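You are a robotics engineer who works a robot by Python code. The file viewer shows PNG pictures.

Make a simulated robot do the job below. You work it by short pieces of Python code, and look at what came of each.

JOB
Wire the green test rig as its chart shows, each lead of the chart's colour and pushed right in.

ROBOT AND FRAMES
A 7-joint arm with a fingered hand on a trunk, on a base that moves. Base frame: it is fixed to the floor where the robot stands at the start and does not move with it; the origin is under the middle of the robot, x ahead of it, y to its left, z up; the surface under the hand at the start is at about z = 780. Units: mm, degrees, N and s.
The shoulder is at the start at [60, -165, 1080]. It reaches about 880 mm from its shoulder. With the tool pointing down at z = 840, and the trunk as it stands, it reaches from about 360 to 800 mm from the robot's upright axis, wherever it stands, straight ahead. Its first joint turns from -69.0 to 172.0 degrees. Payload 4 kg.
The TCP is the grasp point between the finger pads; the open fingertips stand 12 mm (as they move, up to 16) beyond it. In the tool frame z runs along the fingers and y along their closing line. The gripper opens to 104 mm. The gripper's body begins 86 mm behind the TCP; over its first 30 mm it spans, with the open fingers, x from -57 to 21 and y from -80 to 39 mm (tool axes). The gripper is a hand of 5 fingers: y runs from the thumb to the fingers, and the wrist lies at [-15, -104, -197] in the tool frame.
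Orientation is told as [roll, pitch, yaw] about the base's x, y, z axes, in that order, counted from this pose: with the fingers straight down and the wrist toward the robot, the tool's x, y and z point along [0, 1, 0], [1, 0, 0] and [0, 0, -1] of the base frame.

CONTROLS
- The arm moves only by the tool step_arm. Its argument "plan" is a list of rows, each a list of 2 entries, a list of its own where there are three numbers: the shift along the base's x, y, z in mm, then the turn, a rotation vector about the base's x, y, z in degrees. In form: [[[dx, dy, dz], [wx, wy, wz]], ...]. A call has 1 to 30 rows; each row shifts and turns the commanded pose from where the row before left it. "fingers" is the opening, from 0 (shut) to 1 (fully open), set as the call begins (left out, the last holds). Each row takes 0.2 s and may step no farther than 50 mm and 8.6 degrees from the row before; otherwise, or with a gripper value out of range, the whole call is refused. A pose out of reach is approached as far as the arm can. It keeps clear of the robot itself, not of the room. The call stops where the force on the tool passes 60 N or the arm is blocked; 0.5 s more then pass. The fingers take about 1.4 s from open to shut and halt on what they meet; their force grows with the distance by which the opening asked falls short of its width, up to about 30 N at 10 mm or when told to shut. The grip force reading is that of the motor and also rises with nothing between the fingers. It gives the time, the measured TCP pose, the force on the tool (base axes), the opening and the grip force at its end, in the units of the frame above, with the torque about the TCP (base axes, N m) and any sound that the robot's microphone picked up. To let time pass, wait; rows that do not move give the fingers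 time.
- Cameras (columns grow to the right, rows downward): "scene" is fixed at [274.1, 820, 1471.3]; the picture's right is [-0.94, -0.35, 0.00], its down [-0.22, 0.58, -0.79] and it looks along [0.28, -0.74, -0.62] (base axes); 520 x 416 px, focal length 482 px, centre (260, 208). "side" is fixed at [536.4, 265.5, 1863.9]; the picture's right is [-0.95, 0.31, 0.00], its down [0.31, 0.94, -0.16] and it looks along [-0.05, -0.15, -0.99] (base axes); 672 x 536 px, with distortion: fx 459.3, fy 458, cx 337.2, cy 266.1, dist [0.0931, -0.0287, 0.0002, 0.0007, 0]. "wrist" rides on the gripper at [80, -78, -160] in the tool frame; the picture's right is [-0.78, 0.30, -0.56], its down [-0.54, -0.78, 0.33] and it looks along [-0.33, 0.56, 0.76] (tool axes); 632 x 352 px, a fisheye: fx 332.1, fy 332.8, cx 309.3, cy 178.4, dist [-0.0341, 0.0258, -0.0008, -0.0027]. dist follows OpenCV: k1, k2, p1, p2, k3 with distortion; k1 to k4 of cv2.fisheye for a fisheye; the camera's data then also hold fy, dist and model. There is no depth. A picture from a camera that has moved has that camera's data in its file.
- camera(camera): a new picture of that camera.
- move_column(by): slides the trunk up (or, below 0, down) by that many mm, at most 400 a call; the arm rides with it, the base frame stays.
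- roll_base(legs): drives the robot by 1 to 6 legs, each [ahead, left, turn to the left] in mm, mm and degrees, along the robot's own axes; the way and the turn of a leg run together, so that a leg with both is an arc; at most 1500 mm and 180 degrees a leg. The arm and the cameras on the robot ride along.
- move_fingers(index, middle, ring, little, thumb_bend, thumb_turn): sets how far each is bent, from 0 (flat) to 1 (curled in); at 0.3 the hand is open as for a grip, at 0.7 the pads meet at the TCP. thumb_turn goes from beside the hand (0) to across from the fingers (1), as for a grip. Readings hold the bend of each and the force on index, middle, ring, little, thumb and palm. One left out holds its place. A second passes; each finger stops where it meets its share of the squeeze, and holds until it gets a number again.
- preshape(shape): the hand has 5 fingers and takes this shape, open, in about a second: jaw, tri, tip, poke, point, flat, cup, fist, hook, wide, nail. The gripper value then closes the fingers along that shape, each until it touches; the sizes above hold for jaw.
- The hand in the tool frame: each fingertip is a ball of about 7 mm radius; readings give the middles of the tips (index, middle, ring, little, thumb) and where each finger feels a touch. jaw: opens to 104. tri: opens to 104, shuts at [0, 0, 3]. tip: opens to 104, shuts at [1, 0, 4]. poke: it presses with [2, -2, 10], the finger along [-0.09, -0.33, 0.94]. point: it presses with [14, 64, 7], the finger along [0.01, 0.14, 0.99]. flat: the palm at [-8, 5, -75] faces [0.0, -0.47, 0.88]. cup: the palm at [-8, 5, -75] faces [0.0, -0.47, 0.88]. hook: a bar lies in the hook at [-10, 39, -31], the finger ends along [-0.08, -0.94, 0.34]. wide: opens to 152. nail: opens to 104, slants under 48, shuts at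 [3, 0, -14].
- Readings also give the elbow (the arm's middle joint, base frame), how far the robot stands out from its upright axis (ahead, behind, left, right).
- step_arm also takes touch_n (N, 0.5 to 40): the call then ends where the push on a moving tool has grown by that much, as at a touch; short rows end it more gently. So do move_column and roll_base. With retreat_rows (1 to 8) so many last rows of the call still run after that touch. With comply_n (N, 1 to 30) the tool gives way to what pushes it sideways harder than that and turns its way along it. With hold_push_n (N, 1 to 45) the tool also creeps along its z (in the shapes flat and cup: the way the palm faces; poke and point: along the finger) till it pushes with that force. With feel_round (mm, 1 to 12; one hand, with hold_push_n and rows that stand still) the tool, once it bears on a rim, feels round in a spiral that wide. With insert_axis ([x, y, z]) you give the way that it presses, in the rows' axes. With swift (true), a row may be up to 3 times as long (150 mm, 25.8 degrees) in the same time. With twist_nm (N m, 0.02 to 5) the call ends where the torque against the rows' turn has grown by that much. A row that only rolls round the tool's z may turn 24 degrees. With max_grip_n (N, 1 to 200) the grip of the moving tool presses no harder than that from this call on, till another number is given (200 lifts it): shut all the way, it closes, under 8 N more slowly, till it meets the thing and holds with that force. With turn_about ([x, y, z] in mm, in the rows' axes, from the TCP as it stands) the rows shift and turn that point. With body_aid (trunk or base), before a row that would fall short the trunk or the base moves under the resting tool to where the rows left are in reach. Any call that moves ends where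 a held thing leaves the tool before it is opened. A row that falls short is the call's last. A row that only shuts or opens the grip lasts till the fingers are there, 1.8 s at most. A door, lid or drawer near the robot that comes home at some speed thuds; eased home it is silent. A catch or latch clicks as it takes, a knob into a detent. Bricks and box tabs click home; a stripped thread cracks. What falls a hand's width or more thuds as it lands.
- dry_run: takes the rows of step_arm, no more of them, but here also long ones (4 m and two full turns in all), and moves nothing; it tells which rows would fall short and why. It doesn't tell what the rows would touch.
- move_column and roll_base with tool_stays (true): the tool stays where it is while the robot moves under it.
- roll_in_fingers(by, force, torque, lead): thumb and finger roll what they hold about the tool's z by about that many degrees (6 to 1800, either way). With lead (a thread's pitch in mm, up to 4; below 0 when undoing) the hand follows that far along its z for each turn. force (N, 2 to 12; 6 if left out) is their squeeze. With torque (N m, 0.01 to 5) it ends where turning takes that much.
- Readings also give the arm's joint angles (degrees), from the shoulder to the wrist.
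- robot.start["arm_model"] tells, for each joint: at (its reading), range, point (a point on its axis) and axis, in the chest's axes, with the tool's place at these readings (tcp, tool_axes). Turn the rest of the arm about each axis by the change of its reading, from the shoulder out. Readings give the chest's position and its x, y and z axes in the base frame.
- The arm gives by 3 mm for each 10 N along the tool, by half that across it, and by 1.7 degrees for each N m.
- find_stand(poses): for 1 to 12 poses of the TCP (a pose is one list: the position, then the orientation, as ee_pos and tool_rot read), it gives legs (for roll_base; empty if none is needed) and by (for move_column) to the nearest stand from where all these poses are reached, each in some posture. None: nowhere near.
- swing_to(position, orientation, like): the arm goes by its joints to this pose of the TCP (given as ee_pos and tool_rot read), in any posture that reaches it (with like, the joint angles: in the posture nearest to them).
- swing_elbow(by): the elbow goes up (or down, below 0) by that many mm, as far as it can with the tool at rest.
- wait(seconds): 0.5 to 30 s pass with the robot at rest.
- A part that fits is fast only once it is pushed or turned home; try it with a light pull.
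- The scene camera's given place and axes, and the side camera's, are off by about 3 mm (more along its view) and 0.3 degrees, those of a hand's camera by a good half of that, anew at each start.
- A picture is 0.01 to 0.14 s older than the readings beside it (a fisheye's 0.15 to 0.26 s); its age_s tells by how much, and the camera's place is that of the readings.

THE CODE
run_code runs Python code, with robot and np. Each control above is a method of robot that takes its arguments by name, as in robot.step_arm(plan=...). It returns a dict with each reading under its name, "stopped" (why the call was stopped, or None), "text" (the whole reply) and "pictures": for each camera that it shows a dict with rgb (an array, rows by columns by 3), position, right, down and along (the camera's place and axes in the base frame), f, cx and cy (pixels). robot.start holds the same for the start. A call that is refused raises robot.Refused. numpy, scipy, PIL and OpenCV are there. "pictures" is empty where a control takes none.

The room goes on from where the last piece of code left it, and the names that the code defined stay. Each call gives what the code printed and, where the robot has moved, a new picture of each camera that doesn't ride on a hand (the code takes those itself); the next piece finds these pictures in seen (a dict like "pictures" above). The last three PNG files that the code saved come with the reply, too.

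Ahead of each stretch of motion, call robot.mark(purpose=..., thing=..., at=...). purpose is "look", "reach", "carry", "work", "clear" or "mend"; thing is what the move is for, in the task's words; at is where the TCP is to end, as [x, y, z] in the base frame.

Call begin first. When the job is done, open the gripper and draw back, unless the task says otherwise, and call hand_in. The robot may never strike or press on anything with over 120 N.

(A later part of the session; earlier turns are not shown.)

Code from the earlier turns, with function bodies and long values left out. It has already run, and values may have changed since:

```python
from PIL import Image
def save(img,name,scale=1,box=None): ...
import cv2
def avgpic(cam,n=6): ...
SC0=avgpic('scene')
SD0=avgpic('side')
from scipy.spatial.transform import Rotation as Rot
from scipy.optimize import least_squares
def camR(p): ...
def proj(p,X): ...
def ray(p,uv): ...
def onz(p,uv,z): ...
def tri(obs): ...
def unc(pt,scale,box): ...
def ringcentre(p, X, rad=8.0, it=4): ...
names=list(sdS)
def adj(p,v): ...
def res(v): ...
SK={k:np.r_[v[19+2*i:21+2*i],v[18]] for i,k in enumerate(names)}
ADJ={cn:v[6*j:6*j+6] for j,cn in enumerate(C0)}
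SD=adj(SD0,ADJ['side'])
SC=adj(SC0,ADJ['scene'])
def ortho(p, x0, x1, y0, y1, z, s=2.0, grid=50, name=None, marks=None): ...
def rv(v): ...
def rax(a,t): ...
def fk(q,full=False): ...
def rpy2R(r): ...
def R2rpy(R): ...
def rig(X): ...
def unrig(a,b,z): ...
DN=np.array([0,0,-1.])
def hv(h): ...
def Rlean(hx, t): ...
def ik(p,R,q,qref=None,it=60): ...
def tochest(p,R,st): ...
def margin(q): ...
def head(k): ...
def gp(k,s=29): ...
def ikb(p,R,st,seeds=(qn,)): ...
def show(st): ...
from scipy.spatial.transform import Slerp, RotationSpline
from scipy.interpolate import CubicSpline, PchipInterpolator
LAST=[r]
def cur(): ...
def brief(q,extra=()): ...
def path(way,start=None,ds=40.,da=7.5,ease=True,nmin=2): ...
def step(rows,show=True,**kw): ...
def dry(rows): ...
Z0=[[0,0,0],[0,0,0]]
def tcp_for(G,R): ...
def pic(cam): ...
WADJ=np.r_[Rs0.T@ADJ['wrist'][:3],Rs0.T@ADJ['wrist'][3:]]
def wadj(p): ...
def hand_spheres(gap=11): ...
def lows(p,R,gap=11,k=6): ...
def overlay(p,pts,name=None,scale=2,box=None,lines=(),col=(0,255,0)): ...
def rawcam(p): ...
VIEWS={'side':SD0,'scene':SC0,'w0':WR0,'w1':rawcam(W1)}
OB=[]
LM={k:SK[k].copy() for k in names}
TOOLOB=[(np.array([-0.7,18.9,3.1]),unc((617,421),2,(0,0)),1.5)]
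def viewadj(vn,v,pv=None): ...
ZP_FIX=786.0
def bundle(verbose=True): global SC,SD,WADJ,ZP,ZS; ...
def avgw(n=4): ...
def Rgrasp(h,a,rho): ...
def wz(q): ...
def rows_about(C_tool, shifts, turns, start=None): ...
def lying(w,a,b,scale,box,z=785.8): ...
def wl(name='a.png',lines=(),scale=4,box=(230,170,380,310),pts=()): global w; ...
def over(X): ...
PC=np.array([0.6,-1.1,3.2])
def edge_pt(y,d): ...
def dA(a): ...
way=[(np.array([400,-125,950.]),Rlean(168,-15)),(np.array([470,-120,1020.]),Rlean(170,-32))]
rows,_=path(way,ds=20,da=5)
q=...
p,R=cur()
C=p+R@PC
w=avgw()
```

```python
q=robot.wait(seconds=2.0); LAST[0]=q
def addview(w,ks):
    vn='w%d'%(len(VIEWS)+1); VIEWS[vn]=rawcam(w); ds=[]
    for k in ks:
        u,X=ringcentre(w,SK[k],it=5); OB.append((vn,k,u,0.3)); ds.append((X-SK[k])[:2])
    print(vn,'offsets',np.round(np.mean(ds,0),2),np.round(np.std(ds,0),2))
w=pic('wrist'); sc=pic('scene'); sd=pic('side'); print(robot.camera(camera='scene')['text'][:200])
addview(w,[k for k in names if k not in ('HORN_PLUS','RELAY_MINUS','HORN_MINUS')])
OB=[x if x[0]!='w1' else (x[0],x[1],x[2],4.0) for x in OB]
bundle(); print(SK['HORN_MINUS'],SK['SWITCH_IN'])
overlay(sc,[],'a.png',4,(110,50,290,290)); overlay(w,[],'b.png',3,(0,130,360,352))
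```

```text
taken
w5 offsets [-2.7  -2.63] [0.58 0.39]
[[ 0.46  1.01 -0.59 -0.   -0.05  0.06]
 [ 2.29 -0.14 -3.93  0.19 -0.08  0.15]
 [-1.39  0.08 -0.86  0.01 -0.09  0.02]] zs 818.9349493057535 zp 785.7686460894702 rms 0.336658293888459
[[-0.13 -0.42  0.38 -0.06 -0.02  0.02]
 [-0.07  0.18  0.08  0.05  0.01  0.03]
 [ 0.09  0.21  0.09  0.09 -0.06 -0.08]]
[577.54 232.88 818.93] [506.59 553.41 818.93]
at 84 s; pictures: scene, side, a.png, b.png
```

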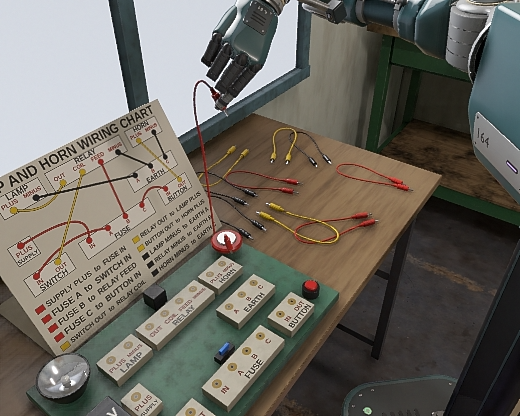

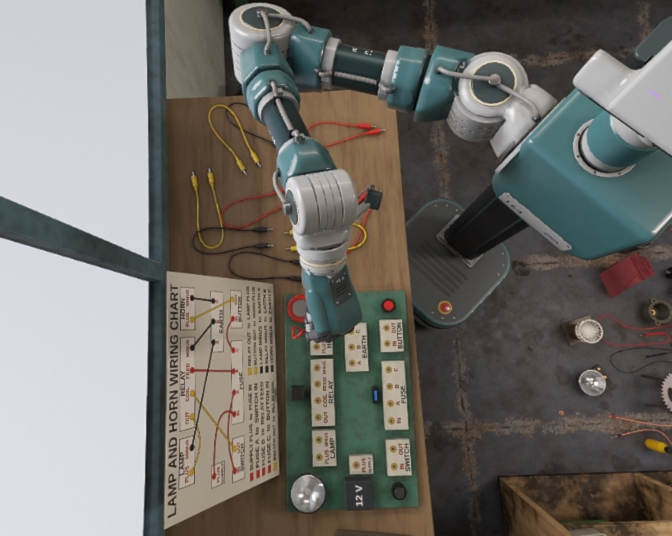

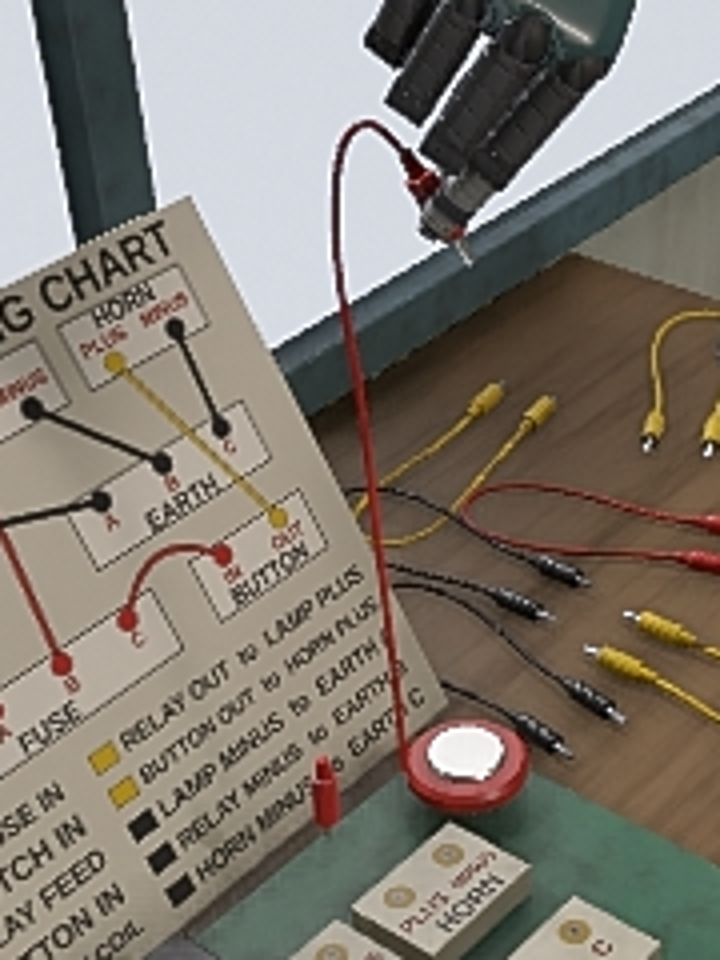

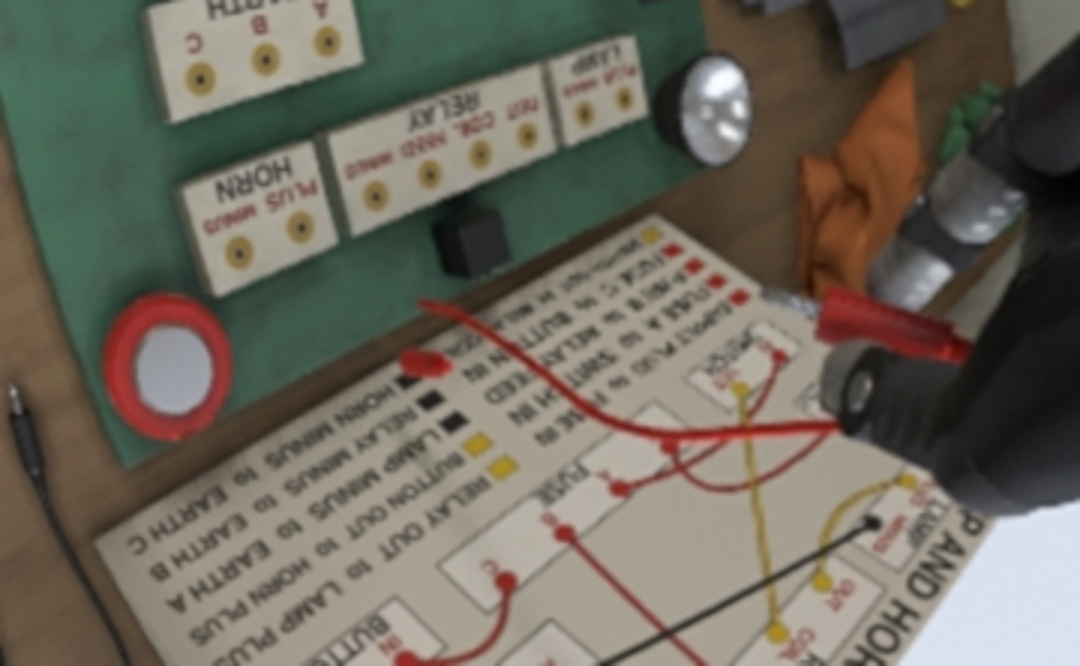

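```python
def redspots(p,box,minarea=8):
    im=p['rgb'].astype(int); m=((im[...,0]>1.9*im[...,1])&(im[...,0]>1.9*im[...,2])&(im[...,0]>70)).astype(np.uint8)
    m=cv2.morphologyEx(m,cv2.MORPH_OPEN,np.ones((3,3),np.uint8)); x0,y0,x1,y1=box; mm=np.zeros_like(m); mm[y0:y1,x0:x1]=m[y0:y1,x0:x1]
    n_,lab,st,cen=cv2.connectedComponentsWithStats(mm); return [(cen[i].round(1).tolist(),int(st[i,4])) for i in range(1,n_) if st[i,4]>=minarea]
q=robot.wait(seconds=10); LAST[0]=q
for i in range(4):
    w=pic('wrist'); print(redspots(w,(80,190,230,300),30))
sc=pic('scene'); q=robot.wait(seconds=0.5); LAST[0]=q; brief(q)
overlay(sc,[],'a.png',3,(110,50,290,290)); overlay(w,[],'b.png',3,(0,130,360,352))
```

```text
[([131.2, 234.4], 201), ([206.5, 273.5], 30), ([222.9, 275.7], 65)]
[([116.2, 228.4], 158), ([145.0, 240.0], 79), ([219.1, 273.0], 67)]
[([104.5, 223.4], 152), ([142.9, 237.7], 61), ([198.3, 270.3], 70), ([220.5, 272.8], 54)]
[([102.0, 221.4], 149), ([144.6, 237.1], 52), ([220.7, 275.5], 49)]
time 98.0; stopped None; ee_pos [559.1, 233.2, 1160.1]; tool_rot [-32.3, 0.2, 108.2]; wrist_force [0.4, -0.1, 0.3]; finger_gap 9.3; grasp_force 4.1; finger forces [3.5, 0.0, 0.0, 0.0, 3.5, 0.0]; joint angles [82.5, 64.5, -57.3, 128.6, 87.5, -67.7, -25.3]
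    mean force : [-0.29, -0.09, -0.74]
    touch : [[1.4, 4.8, 4.0], None, None, None, [1.1, -6.5, 4.2]]
at 98 s; pictures: scene, side, a.png, b.png
```

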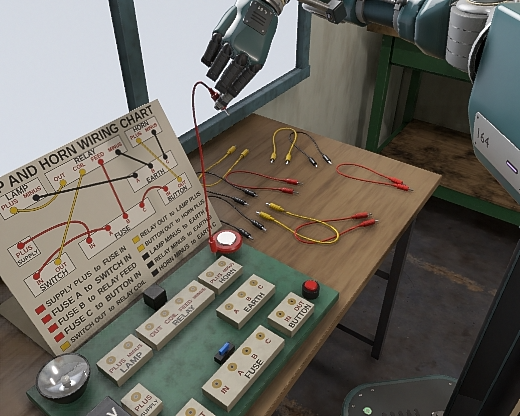

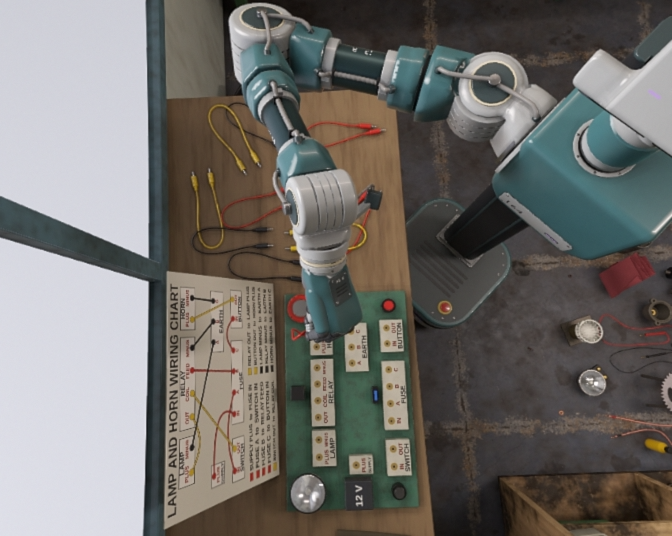

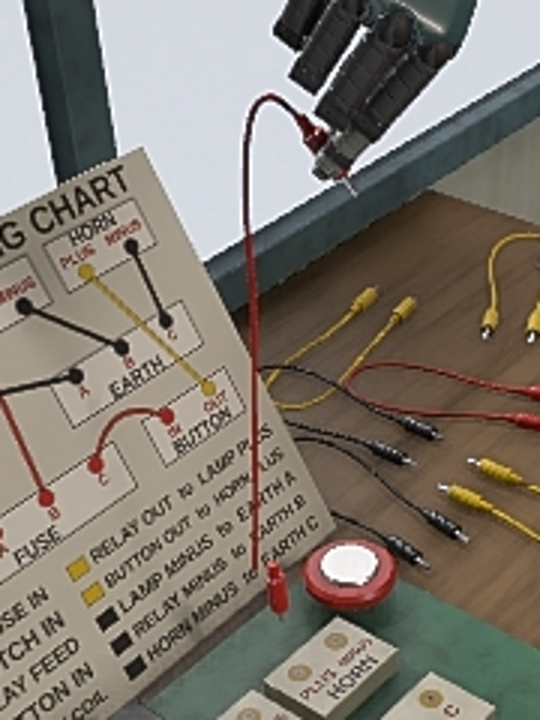

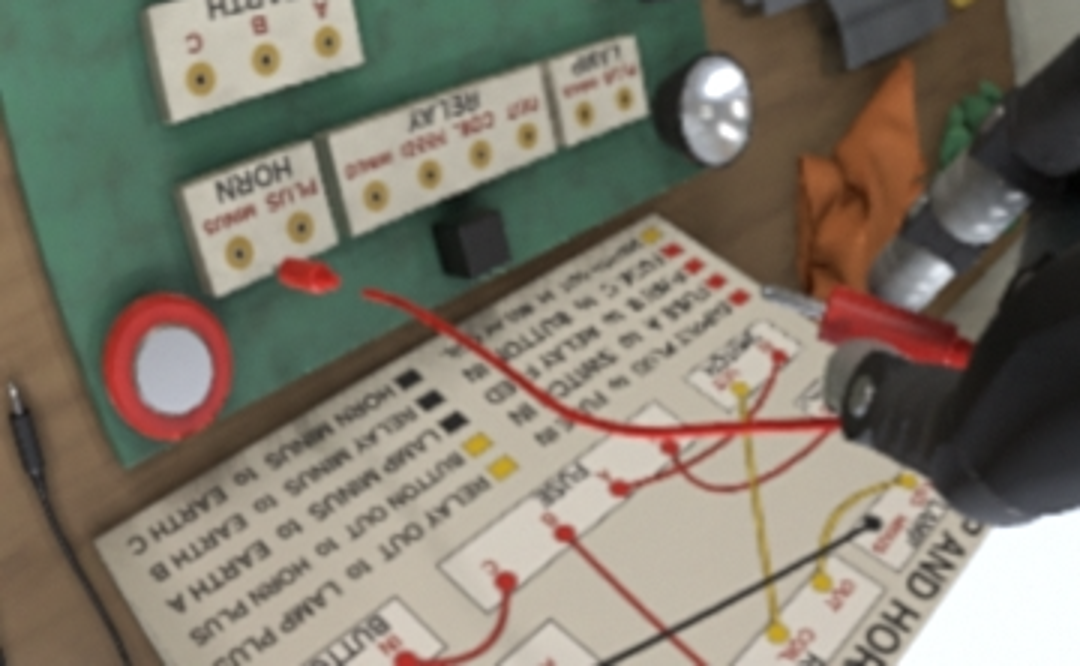

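```python
p,R=cur(); C=p+R@PC
w=pic('wrist'); sc=pic('scene'); sd=pic('side')
overlay(w,[C],'a.png',6,(240,205,350,275),lines=[[C+R@dA(41)*26,C-R@dA(41)*22]])
overlay(sc,[C],'b.png',12,(195,72,245,122),lines=[[C+R@dA(41)*26,C-R@dA(41)*22]])
print(tri([(w,(117,228.5)),(sc,unc((262,590),3,(110,50)))]),C)
```

```text
(array([612.35, 252.71, 866.9 ]), [2.8745424483782775, 2.87454244837801]) [ 560.59  232.52 1157.08]
at 101 s; pictures: a.png, b.png
```

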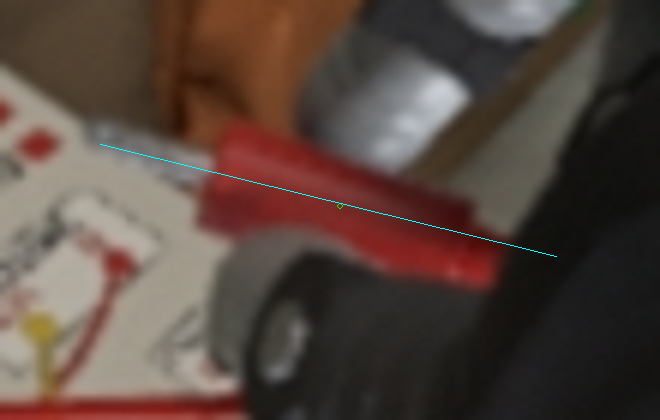

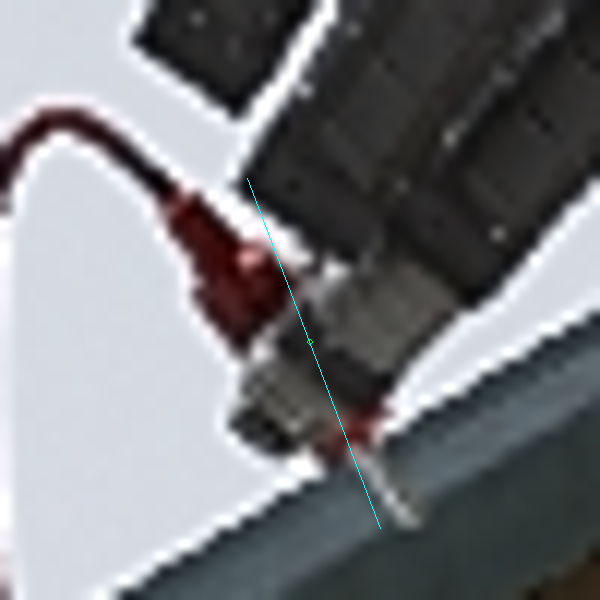

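```python
O=SK['HORN_MINUS'].copy(); E=SK['LAMP_PLUS']-O; E/=np.linalg.norm(E); N=np.array([E[1],-E[0],0])
def smooth(way,n,start=None,w=None):
    # n rows through the waypoints with a minimum-jerk pace
    p0,R0=start if start is not None else cur()
    P=[np.array(p0,float)]+[np.array(x[0],float) for x in way]; Rs=[R0]+[x[1] for x in way]
    d=[max(np.linalg.norm(P[i+1]-P[i])/40,np.degrees(Rot.from_matrix(Rs[i+1]@Rs[i].T).magnitude())/8,1e-3) for i in range(len(P)-1)]
    T=np.r_[0,np.cumsum(d)]
    fp=PchipInterpolator(T,np.array(P)) if len(P)>2 else (lambda t:P[0]+np.outer(t/T[-1],P[1]-P[0]))
    fr=Slerp(T,Rot.from_matrix(Rs))
    while True:
        u=np.linspace(0,1,n+1); s=u-np.sin(2*np.pi*u)/(2*np.pi)*(1.0 if w is None else w)
        t=np.clip(s*T[-1],0,T[-1]); pp=fp(t); rr=fr(t); dp=np.diff(pp,axis=0); dr=np.degrees((rr[1:]*rr[:-1].inv()).as_rotvec())
        if np.linalg.norm(dp,axis=1).max()<=49.5 and np.linalg.norm(dr,axis=1).max()<=8.5: break
        n+=1
    return [[a.round(3).tolist(),b.round(3).tolist()] for a,b in zip(dp,dr)]
A_=(unrig(203,-160,1150),Rlean(165,-36))
r1=smooth([A_],12)
r2,_=path([(unrig(203,-150,1105),Rlean(165,-40)),(unrig(205,-125,1060),Rlean(165,-46)),(unrig(225,-128,975),Rlean(172,-56)),(unrig(275,-152,890),Rlean(190,-64))],start=A_,ds=22,da=6)
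print(len(r1),len(r2)); d=dry(r1+r2)
if 'every row is in reach' in d['text']:
    robot.mark(purpose='carry',thing='red lead, first plug, to SWITCH IN; its loose end laid on the board',at=unrig(275,-152,890).round().tolist())
    q=step(r1+r2); q=step([Z0]*2); wz(q)
    w=avgw(2); sc=pic('scene'); overlay(w,[SK[k] for k in names],'a.png',2); overlay(sc,[],'b.png',4,(60,230,330,416))
```

```text
12 14
DRY: every row is in reach
fingertips at the last pose, as now bent (base frame): [[510.0, 550.0, 887.0], [464.0, 528.0, 922.0], [465.0, 526.0, 940.0], [466.0, 525.0, 953.0], [513.0, 527.0, 887.0]]
time 109.1; stopped None; ee_pos [508.1, 538.2, 891.9]; tool_rot [-63.9, 0.1, 99.9]; wrist_force [-0.1, -0.4, 0.5]; finger_gap 7.1; grasp_force 3.7; finger forces [3.0, 0.0, 0.1, 0.0, 2.9, 0.0]; joint angles [76.9, 2.0, -116.5, 92.7, -2.5, -68.8, 36.5]
    touch : [[0.7, 5.8, 5.2], None, None, None, [1.1, -7.5, 4.4]]
    joints allow a turn about the tool's z of : [110.0, -120.0]
time 109.6; stopped None; ee_pos [508.3, 538.2, 892.0]; tool_rot [-63.9, 0.1, 99.9]; wrist_force [0.2, -0.1, -0.4]; finger_gap 7.1; grasp_force 3.6; finger forces [2.9, 0.1, 0.0, 0.0, 3.0, 0.0]; joint angles [76.9, 2.0, -116.5, 92.7, -2.5, -68.8, 36.5]
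    mean force : [-0.51, 0.21, 0.26]
    touch : [[0.5, 5.0, 5.0], None, None, None, [1.7, -7.0, 3.9]]
    joints allow a turn about the tool's z of : [110.0, -120.0]
tips [array([509.9, 548.9, 889.1]), array([512.2, 524.8, 889.3])] touch [(0, array([511.6, 543.9, 889.3])), (4, array([512.2, 531.8, 888.8]))]
at 110 s; pictures: scene, side, a.png, b.png
```

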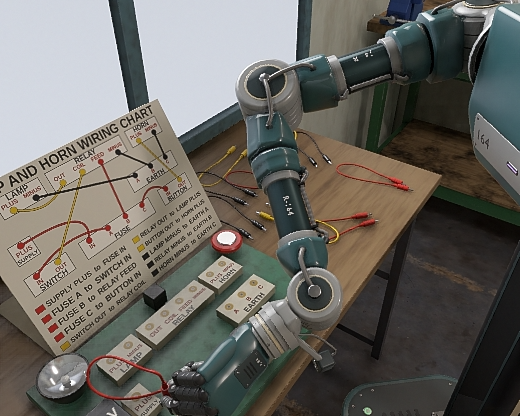

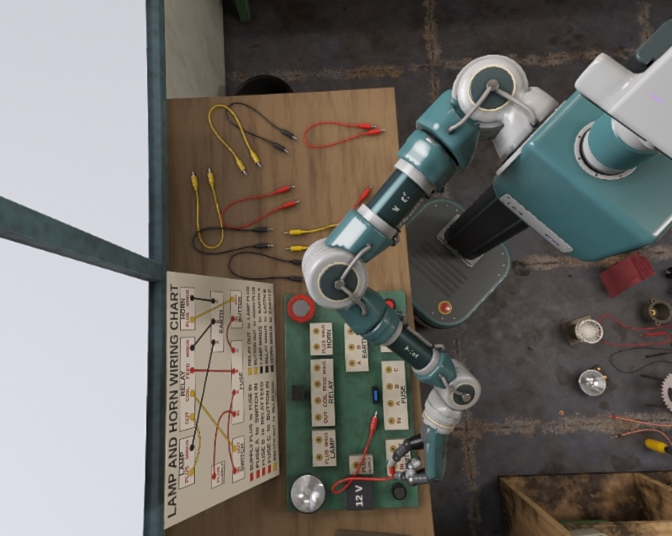

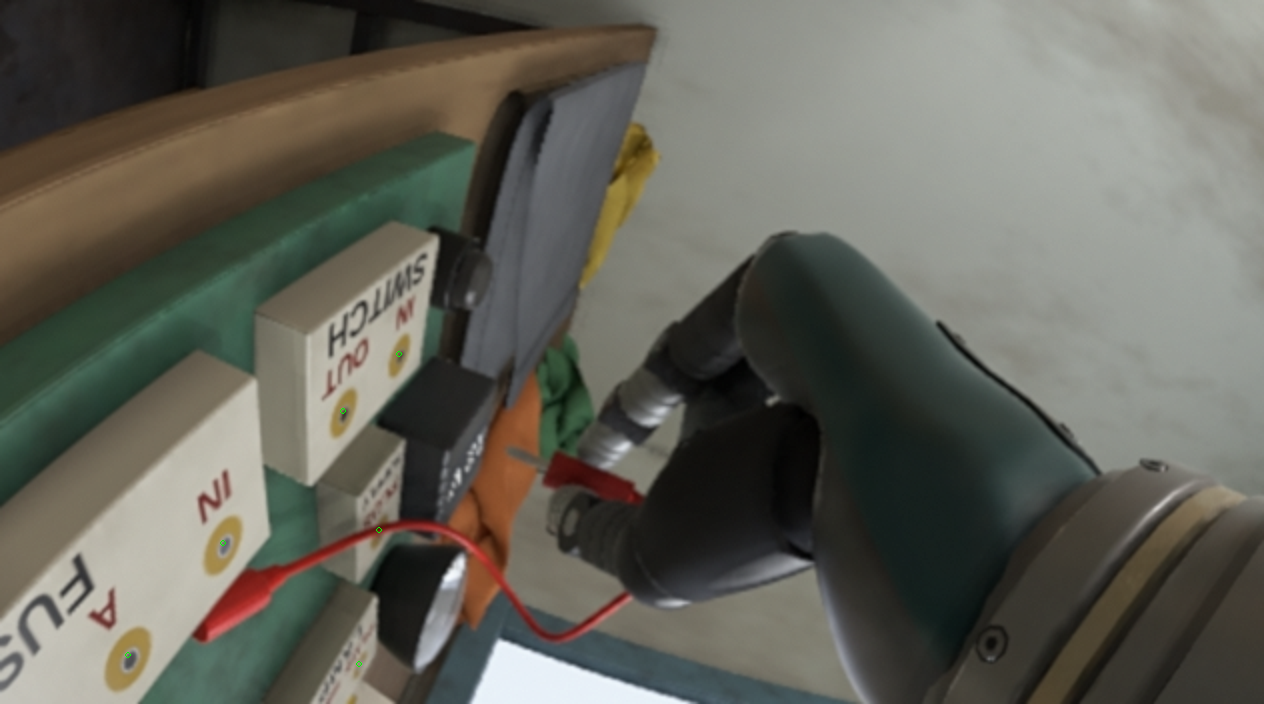

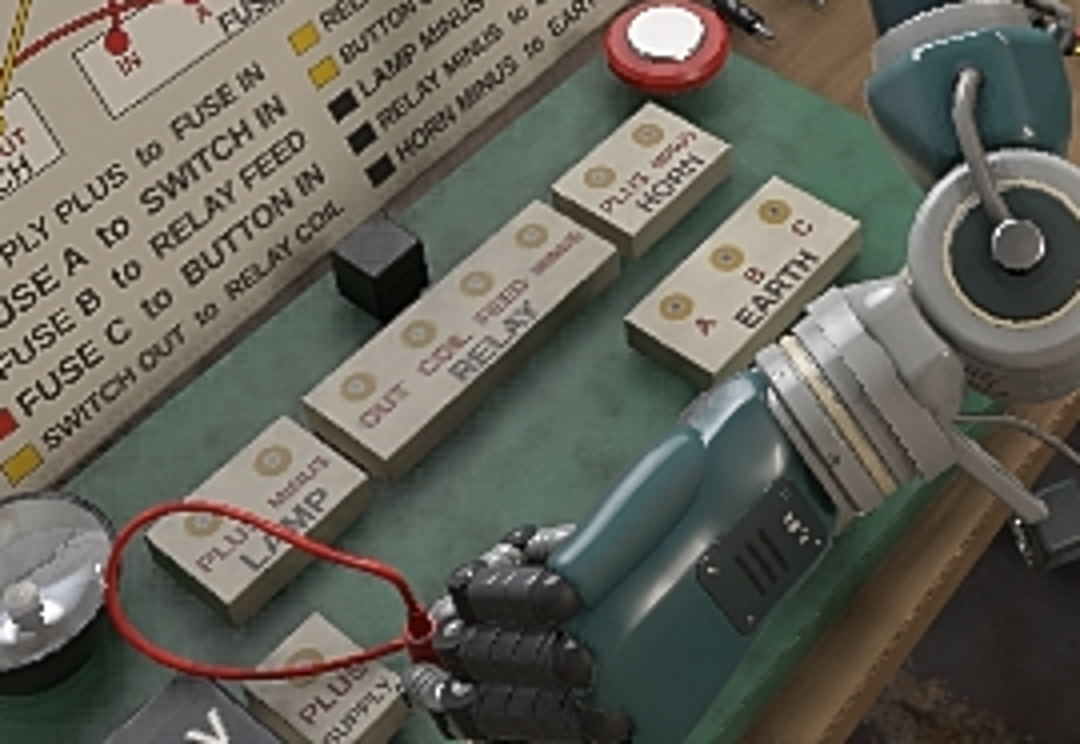

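```python
p,R=cur(); C=p+R@PC; sd=pic('side'); sc=pic('scene'); w=avgw(4)
def crop_at(cam,X,half,scale,pts=(),lines=()):
    u=proj(cam,X)[0]; H,W=cam['rgb'].shape[:2]
    x0=int(np.clip(round(u[0])-half,0,W-2*half)); y0=int(np.clip(round(u[1])-half,0,H-2*half)); box=(x0,y0,x0+2*half,y0+2*half)
    return overlay(cam,list(pts),None,scale,box,lines=lines),box
def trio(X,pts=(),lines=(),name='a.png',hw=50,hs=25,hd=17,size=500,cams=None):
    global BOX
    cams=cams or (w,sc,sd); ims=[]; BOX=[]
    for cam,hf in zip(cams,(hw,hs,hd)):
        s=size/(2*hf); im,box=crop_at(cam,X,hf,s,pts,lines); ims.append(im); BOX.append((cam,s,box))
    I=Image.new('RGB',(size*len(ims),size))
    for i,im in enumerate(ims): I.paste(im,(size*i,0))
    I.save(name); BOX.append(size)
def px(x,y):
    size=BOX[-1]; i=int(x//size); cam,s,box=BOX[i]; return cam,unc((x-i*size,y),s,box)
trio(C,pts=[C,C+R@dA(24)*26,C-R@dA(24)*24])
```

```text
at 110 s; pictures: a.png
```

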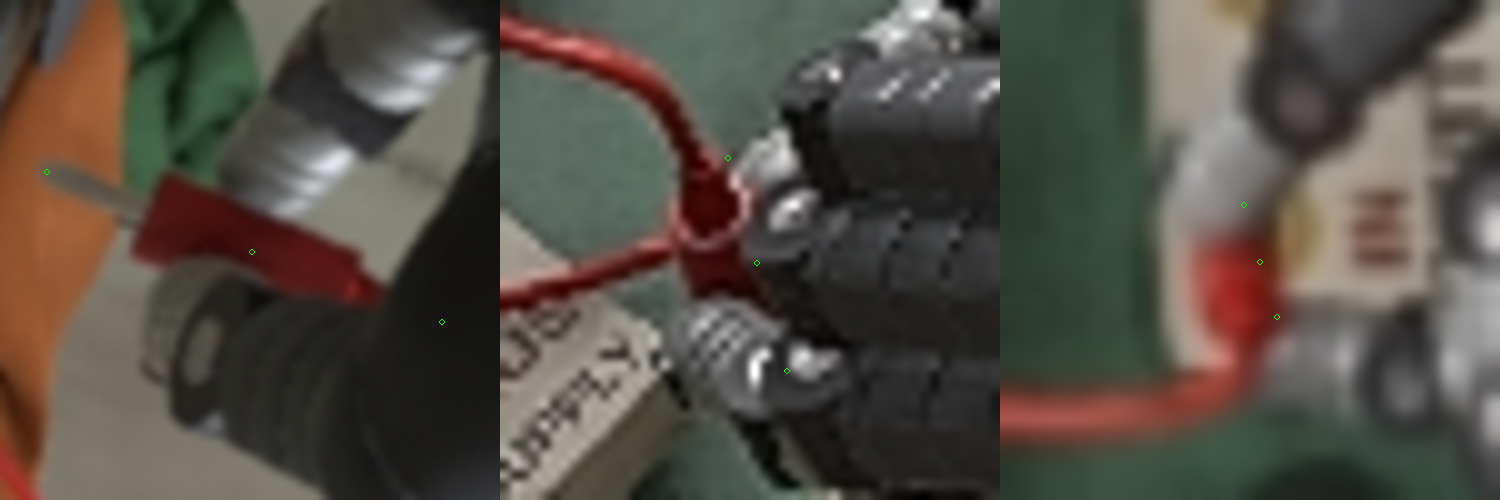

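```python
OLD={'w0','w1'}
def viewadj(vn,v,pv=None,se=None):
    p=VIEWS[vn]
    if vn=='side': return adj(p,v[0:6])
    if vn=='scene': return adj(p,v[6:12])
    R=p['tool'][1]; a=np.r_[R@v[12:15],R@v[15:18]]
    if se is not None and vn in OLD: a=a+np.r_[se[:2]+np.radians(se[2])*np.array([-p['position'][1],p['position'][0]]),0,0,0,se[2]]
    return adj(p,a if pv is None else a+pv)
def bundle(verbose=True):
    global WADJ,SD,SC,ZS,ZP,SE0,O,E,N
    lms=list(LM); wv=[k for k in VIEWS if k[0]=='w']; o=23+2*len(lms)
    def unpack(v): return {k:np.r_[v[23+2*i:25+2*i],v[18] if k in names else v[19]] for i,k in enumerate(lms)}
    obs={vn:[x for x in OB if x[0]==vn] for vn in VIEWS}
    def f(v):
        P=unpack(v); r_=list(v[:18]/np.r_[4,4,2.5,[.3]*3,4,4,2.5,[.3]*3,[1.5]*3,[.15]*3])+[(v[19]-ZP_FIX)/0.4]+list(v[20:23]/[4,4,.4])
        if 'ZS_FIX' in globals(): r_.append((v[18]-ZS_FIX)/0.4)
        for vn in VIEWS:
            pv=None
            if vn in wv: j=wv.index(vn); pv=v[o+6*j:o+6*j+6]; r_+=list(pv/np.r_[[.6]*3,[.12]*3])
            c=viewadj(vn,v,pv,v[20:23]); ob=obs[vn]
            if ob: r_+=list(((proj(c,[P[x[1]] for x in ob])-[x[2] for x in ob])/np.array([x[3] for x in ob])[:,None]).ravel())
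        c=viewadj('w1',v); p,R=VIEWS['w1']['tool']
        for X,u,s in TOOLOB: r_+=list((proj(c,p+R@X)[0]-u)/s)
        return np.array(r_)
    v0=np.r_[np.zeros(18),819,786,0,0,0,np.concatenate([LM[k][:2] for k in lms]),np.zeros(6*len(wv))]
    so=least_squares(f,v0); v=so.x; P=unpack(v); LM.update(P)
    for k in names: SK[k]=P[k]
    ADJ['side']=v[:6]; ADJ['scene']=v[6:12]; WADJ=v[12:18]; SD=adj(SD0,v[:6]); SC=adj(SC0,v[6:12]); ZS=v[18]; ZP=v[19]; SE0=v[20:23]
    O=SK['HORN_MINUS'].copy(); E=SK['LAMP_PLUS']-O; E/=np.linalg.norm(E); N=np.array([E[1],-E[0],0])
    if verbose: print(v[:18].reshape(3,6),'zs',v[18],'zp',v[19],'se0',SE0,'rms',np.sqrt(np.mean(so.fun**2))); print(v[o:].reshape(-1,6))
addview(w,['FUSE_A','FUSE_IN','SWITCH_OUT','SWITCH_IN'])
bundle(); print(SK['HORN_MINUS'],SK['SWITCH_IN'])
sd=pic('side'); sc=pic('scene'); w=avgw(4)
trio(C,pts=[C,C+R@dA(24)*26,C-R@dA(24)*24])
X,er=tri([px(353,278),px(708,212)]); print('rear',X,er,R.T@(X-p))
for k in ('FUSE_A','FUSE_IN','SWITCH_OUT','SWITCH_IN'): print(k,ringcentre(w,SK[k])[1]-SK[k])
```

```text
w6 offsets [ 0.4  -0.36] [0.27 0.13]
[[ 0.45  1.58 -0.01 -0.07 -0.01  0.07]
 [ 1.96 -0.5  -3.59  0.18 -0.04  0.14]
 [-0.6   0.07 -1.23  0.02 -0.1   0.07]] zs 819.045154226157 zp 785.7696749915266 se0 [-0.8  -2.13  0.08] rms 0.30603144133314014
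[[ 0.09 -0.32  0.29 -0.03 -0.02  0.  ]
 [-0.1   0.28  0.09  0.05  0.01  0.03]
 [ 0.04 -0.01  0.23  0.05 -0.06 -0.03]
 [-0.07  0.03  0.12  0.06 -0.02 -0.02]]
[576.74 232.19 819.05] [505.7  552.79 819.05]
rear [513.99 539.92 903.17] [0.6601566096796216, 0.6601566096796535] [-12.63   0.7    0.39]
FUSE_A [-0.21 -0.07  0.  ]
FUSE_IN [-0.37 -0.16  0.  ]
SWITCH_OUT [-0.59 -0.4   0.  ]
SWITCH_IN [-0.79 -0.69  0.  ]
at 110 s; pictures: a.png
```

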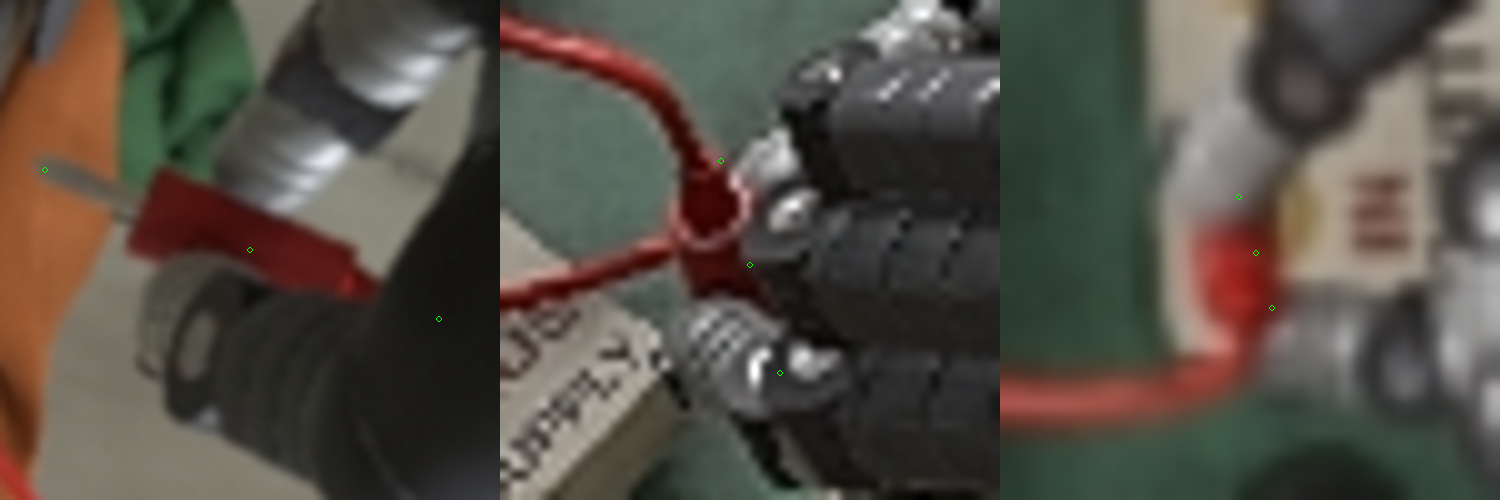

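```python
SS={'tip':0,'front':13.3,'rear':39.8,'tail':51}
def fitplug(clicks,tip0,d0,prior=None,zplane=None,verbose=True):
    d0=np.array(d0,float)/np.linalg.norm(d0); b1=np.cross(d0,[0.3,0.5,0.81]); b1/=np.linalg.norm(b1); b2=np.cross(d0,b1)
    def un(v):
        d=d0+v[3]*b1+v[4]*b2; return np.array(tip0)+v[:3],d/np.linalg.norm(d)
    def f(v):
        t,d=un(v); r_=list(v[:3]/30)+list(v[3:]/1.0)
        for kind,(cam,uv) in clicks:
            dist=np.linalg.norm(t-cam['position']); mm=dist/cam['f']; sg=np.hypot(0.4,(0.15 if 'tool' in cam else 0.7)/mm)
            if kind=='axis':
                a,b=proj(cam,[t,t-51*d]); n_=(b-a)[::-1]*[1,-1]; r_.append((uv-a)@n_/np.linalg.norm(n_)/sg)
            else: r_+=list((proj(cam,t-SS[kind]*d)[0]-uv)/sg)
        if prior is not None:
            c,sg=prior; x=c-t; r_+=list((x-(x@d)*d)/sg)
        if zplane is not None: r_+=[((t-26*d)[2]-zplane)/0.5,d[2]/0.03]
        return np.array(r_)
    so=least_squares(f,np.zeros(5)); t,d=un(so.x); cov=np.linalg.inv(so.jac.T@so.jac)
    if verbose:
        p,R=cur(); tt=R.T@(t-p); dd=R.T@d; x=PC-tt
        print('tip',t,'dir',d,'| tool: tip',tt,'a %.1f b %.1f'%(np.degrees(np.arctan2(dd[2],dd[0])),np.degrees(np.arcsin(dd[1]))),'grip from tip %.1f'%(-(x@dd)),'axis off pinch',-(x-(x@dd)*dd),'| sd',np.sqrt(np.diag(cov))*[1,1,1,57,57],'rms %.2f'%np.sqrt(np.mean(so.fun**2)))
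    return t,d
def wire(t,d):
    b1=np.cross(d,[0.3,0.5,0.81]); b1/=np.linalg.norm(b1); b2=np.cross(d,b1); an=np.linspace(0,2*np.pi,25)
    ring=lambda s,r_:[t-s*d+r_*(np.cos(a)*b1+np.sin(a)*b2) for a in an]
    return [[t,t-51*d],ring(13.3,6),ring(39.8,6)]
cl=[('tip',px(38,163)),('front',px(145,210)),('rear',px(347,277)),('rear',px(708,212)),('tail',px(695,152)),('axis',px(727,290)),('axis',px(1233,245)),('axis',px(1243,330))]
tp,dp=fitplug(cl,C+R@dA(20)*26,R@dA(20),prior=(C,2.0))
trio(C,lines=wire(tp,dp))
```

```text
tip [512.3  539.12 862.79] dir [-0.05 -0.02 -1.  ] | tool: tip [24.43  0.27 16.53] a 23.1 b -0.4 grip from tip 27.1 axis off pinch [-1.13  1.56  2.68] | sd [0.95 0.65 0.19 1.   1.45] rms 1.19
at 110 s; pictures: a.png
```

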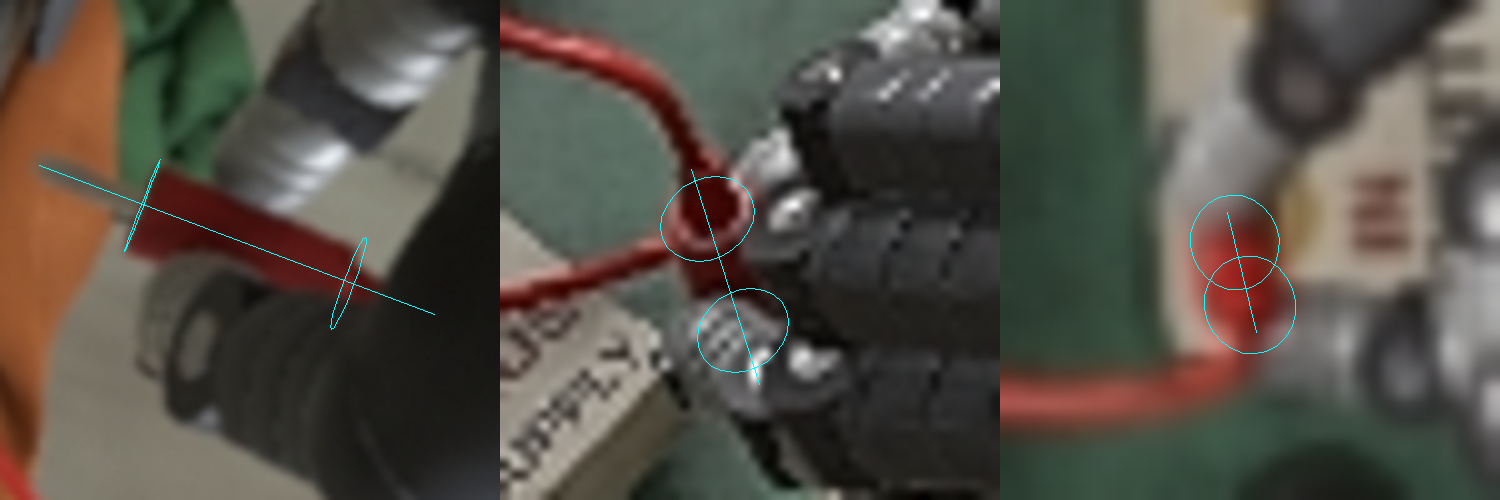

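```python
def hold(t,d):
    global TT,DT
    p,R=cur(); TT=R.T@(t-p); DT=R.T@d
def upright(R,hd=None):
    # the least turn that sets the held plug straight down; then yaw so that the lean has heading hd
    d=R@DT; ax=np.cross(d,DN); R2=rax(ax/max(np.linalg.norm(ax),1e-9),np.arcsin(min(1,np.linalg.norm(ax))) if d@DN>0 else np.pi-np.arcsin(np.linalg.norm(ax)))@R
    if hd is not None:
        z=R2[:,2]; R2=rv([0,0,(hd-np.degrees(np.arctan2(-z[1],-z[0]))+180)%360-180])@R2
    return R2
def pose_tip(X,R): return (np.array(X)-R@TT,R)
hold(tp,dp); S=SK['SWITCH_IN']+[-0.5,-0.5,0]
R2=upright(R); print(lows(*pose_tip(S-[0,0,13],R2)))
rows,_=path([pose_tip(S+[0,0,18],R2),pose_tip(S+[0,0,5],R2)],ds=10)
robot.mark(purpose='carry',thing='red lead, first plug, into SWITCH IN',at=pose_tip(S,R2)[0].round().tolist())
q=step(rows+[Z0]*2); wz(q)
def look3(X=None,**kw):
    global w,sc,sd
    w=avgw(3); sc=pic('scene'); sd=pic('side'); p,R=cur(); t=p+R@TT; d=R@DT
    trio(t-18*d if X is None else X,**{'pts':[t,t-39.8*d,t-51*d,S],**kw}); print('tip by the arm',t,'minus socket',t-S)
look3()
```

```text
[('cam', np.float64(797.0)), ('itip', np.float64(826.4)), ('ttip', np.float64(826.7)), ('iDIP', np.float64(828.8)), ('tIP', np.float64(832.0)), ('iPIP', np.float64(835.1))]
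time 111.1; stopped None; ee_pos [501.8, 552.5, 852.5]; tool_rot [-66.9, -0.5, 99.8]; wrist_force [-1.1, 0.5, -0.2]; finger_gap 7.3; grasp_force 4.1; finger forces [3.1, 0.1, 0.0, 0.1, 3.3, 0.0]; joint angles [69.0, -1.0, -116.4, 84.3, -10.9, -68.0, 36.6]
    mean force : [0.15, 0.13, 0.02]
    touch : [[1.2, 3.4, 4.9], None, None, None, [2.4, -7.2, 5.2]]
    joints allow a turn about the tool's z of : [80.0, -100.0]
tips [array([503.3, 562.3, 849.6]), array([506.5, 540. , 850.1])] touch [(0, array([505.2, 556.6, 849.5])), (4, array([506.8, 546.1, 848.2]))]
tip by the arm [507.25 553.97 823.55] minus socket [2.05 1.68 4.5 ]
at 111 s; pictures: scene, side, a.png
```

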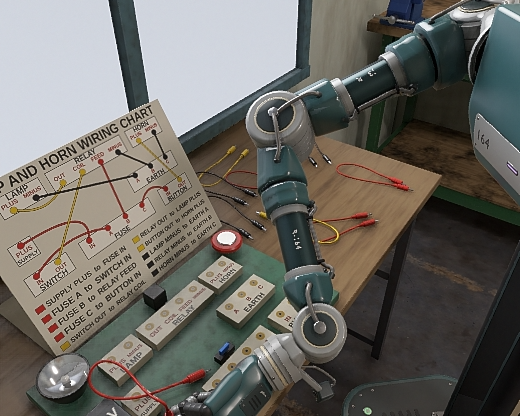

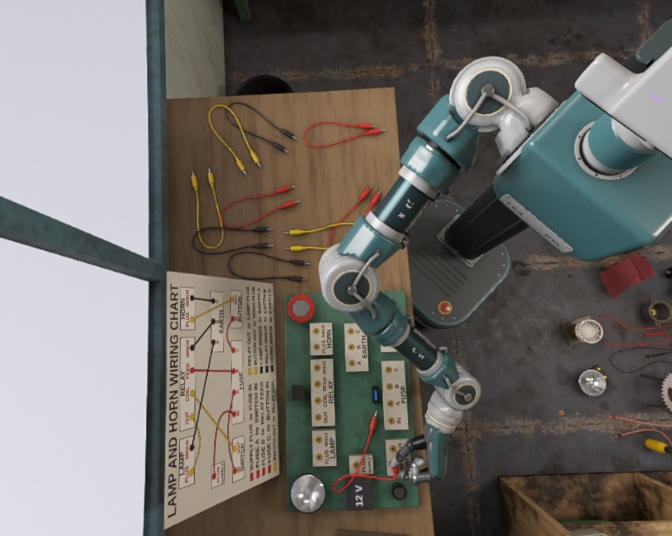

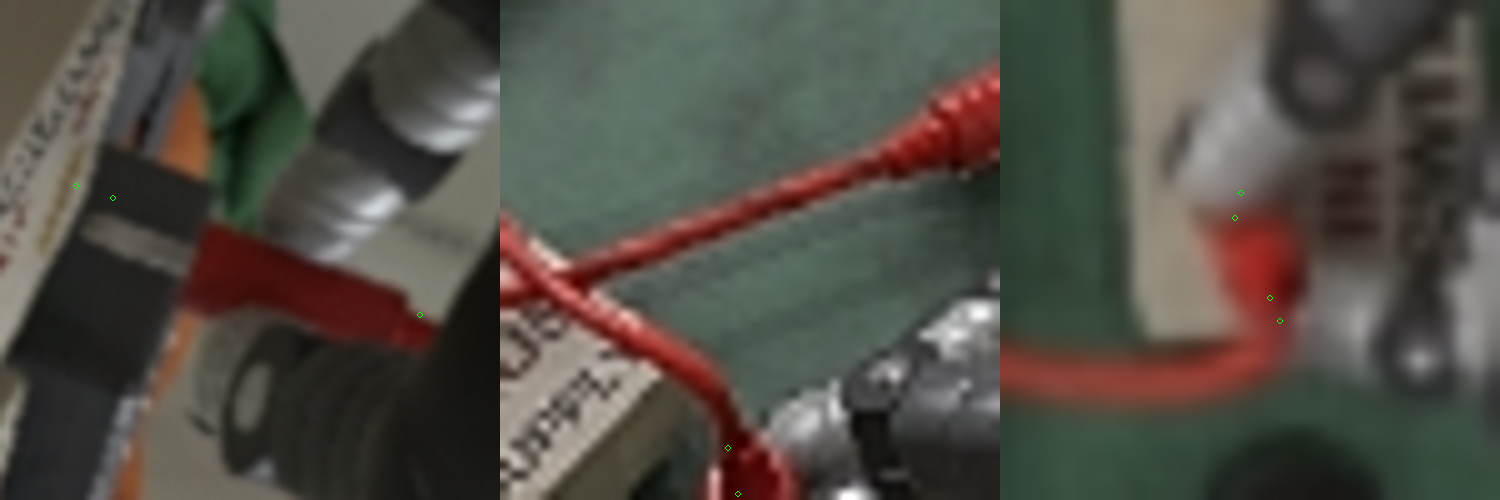

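```python
for vn,V in list(VIEWS.items())+[('now',rawcam(w))]:
    if 'tool' in V:
        p,R=V['tool']; print(vn,R.T@(V['position']-p),(R.T@V['right']).round(4).tolist(),(R.T@V['along']).round(4).tolist())
c=robot.camera(camera='wrist'); print({k:v for k,v in c.items() if k!='pictures'}); print(c['pictures']['wrist']['position'],rawcam(w)['position'],LAST[0]['ee_pos'])
d=robot.dry_run(plan=[Z0]); print(d['text']); p,R=cur(); print([(p+R@np.array(t)).round(1) for t in LAST[0]['fingertips']])
```

```text
w0 [  79.    -79.08 -159.16] [-0.7772, 0.296, -0.5553] [-0.3326, 0.5558, 0.7618]
w1 [  78.    -78.46 -159.09] [-0.7767, 0.2953, -0.5564] [-0.3341, 0.5557, 0.7613]
w5 [  79.87  -78.68 -159.25] [-0.7766, 0.2956, -0.5563] [-0.334, 0.5557, 0.7615]
w6 [  79.88  -77.2  -159.33] [-0.7747, 0.298, -0.5578] [-0.3341, 0.5558, 0.7612]
now [  81.02  -80.54 -158.61] [-0.7763, 0.2972, -0.5558] [-0.332, 0.5566, 0.7615]
{'stopped': None, 'text': 'taken', 'taken': ''}
[340.4 443.  839.5] [340.4 443.  839.5] [501.8, 552.5, 852.5]
every row is in reach
fingertips at the last pose, as now bent (base frame): [[502.0, 561.0, 849.0], [453.0, 540.0, 880.0], [454.0, 538.0, 899.0], [453.0, 536.0, 912.0], [505.0, 540.0, 849.0]]
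[array([503.3, 562.3, 849.6]), array([454.5, 541.3, 881.7]), array([454.9, 539.6, 900.4]), array([454.3, 536.9, 913.6]), array([506.5, 540. , 850.1])]
at 111 s; pictures: scene, side
```

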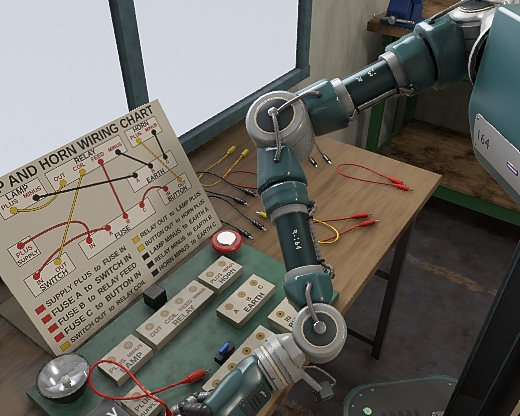

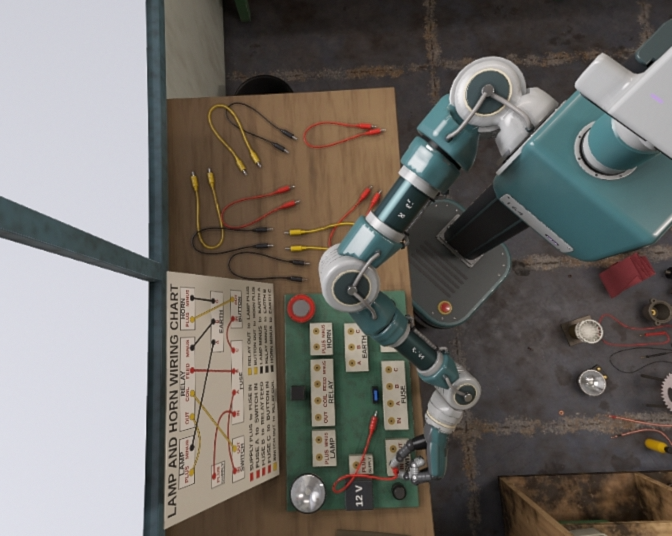

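```python
MP=np.array([79.8,-78.3,-159.6]); _r=np.array([-0.7763,0.2964,-0.5563]); _a=np.array([-0.3334,0.5559,0.7614]); _a/=np.linalg.norm(_a); _r-=(_r@_a)*_a; _r/=np.linalg.norm(_r); MR=np.array([_r,np.cross(_a,_r),_a]).T
def from_cam(c):
    R=camR(c).T@MR.T; return c['position']-R@MP,R
def rmean(Rs): return Rot.from_matrix(Rs).mean().as_matrix()
ST={'id':None}
def cmdpos(R):
    ft=np.array(LAST[0]['fingertips']); acc=[]
    for o in (0.0,0.33,0.66):
        d=robot.dry_run(plan=[[[o,o,o],[0,0,0]]]); F=np.array(d['fingertips at the last pose, as now bent (base frame)']); acc.append((F-ft@R.T).mean(0)-o)
    return np.mean(acc,0)
def state():
    q=LAST[0]
    if ST['id'] is not q:
        p1=np.array(q['ee_pos'],float); R1=rpy2R(q['tool_rot']); c=robot.camera(camera='wrist')['pictures']['wrist']; p2,R2=from_cam(c)
        R=rmean([R1,R2]); p2=c['position']-R@MP; pc=cmdpos(R)
        free=np.linalg.norm(pc-(p1+p2)/2)<2.5 and np.linalg.norm(q['wrist_force'])<2
        ST.update(id=q,p=(p1+p2+pc)/3 if free else (p1+p2)/2,R=R,cmd=pc,parts=(p1,p2,pc),free=free)
    return ST
def cur(): s=state(); return s['p'].copy(),s['R'].copy()
def mount(pic_,p,R):
    q=dict(pic_); q['position']=p+R@MP; M=R@MR; q['right'],q['down'],q['along']=M[:,0],M[:,1],M[:,2]; q['tool']=(p,R); q.pop('raw',None); return q
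def wadj(pic_):
    p,R=cur(); m=mount(pic_,p,R); q=adj(m,np.r_[R@WADJ[:3],R@WADJ[3:]]); q['raw']={k:m[k] for k in ('position','right','down','along')}; return q
for vn in VIEWS:
    if 'tool' in VIEWS[vn]:
        V=VIEWS[vn]; p2,R2=from_cam(V); R=rmean([V['tool'][1],R2]); VIEWS[vn]=mount(V,(V['tool'][0]+V['position']-R@MP)/2,R)
bundle(); print(state()['parts'])
look3()
cl=[('tip',px(83,224)),('front',px(196,264)),('rear',px(398,322))]
```

```text
[[ 0.51  1.52 -0.19 -0.1  -0.03  0.09]
 [ 2.33 -1.72 -3.44  0.2  -0.04  0.15]
 [-1.45 -0.35 -1.23  0.03 -0.09  0.08]] zs 819.5491045363508 zp 785.8519486466181 se0 [-0.24 -2.15  0.08] rms 0.2997850964162314
[[ 0.09 -0.28  0.28 -0.02 -0.03  0.01]
 [-0.09  0.23  0.05  0.04  0.02  0.03]
 [-0.03 -0.13  0.19  0.03 -0.05 -0.03]
 [-0.03  0.19  0.02  0.05 -0.01 -0.  ]]
(array([501.8, 552.5, 852.5]), array([502.56, 550.45, 850.85]), array([500.41, 551.6 , 851.21]))
tip by the arm [507.04 552.97 822.57] minus socket [1.83 0.68 3.52]
at 111 s; pictures: scene, side, a.png
```

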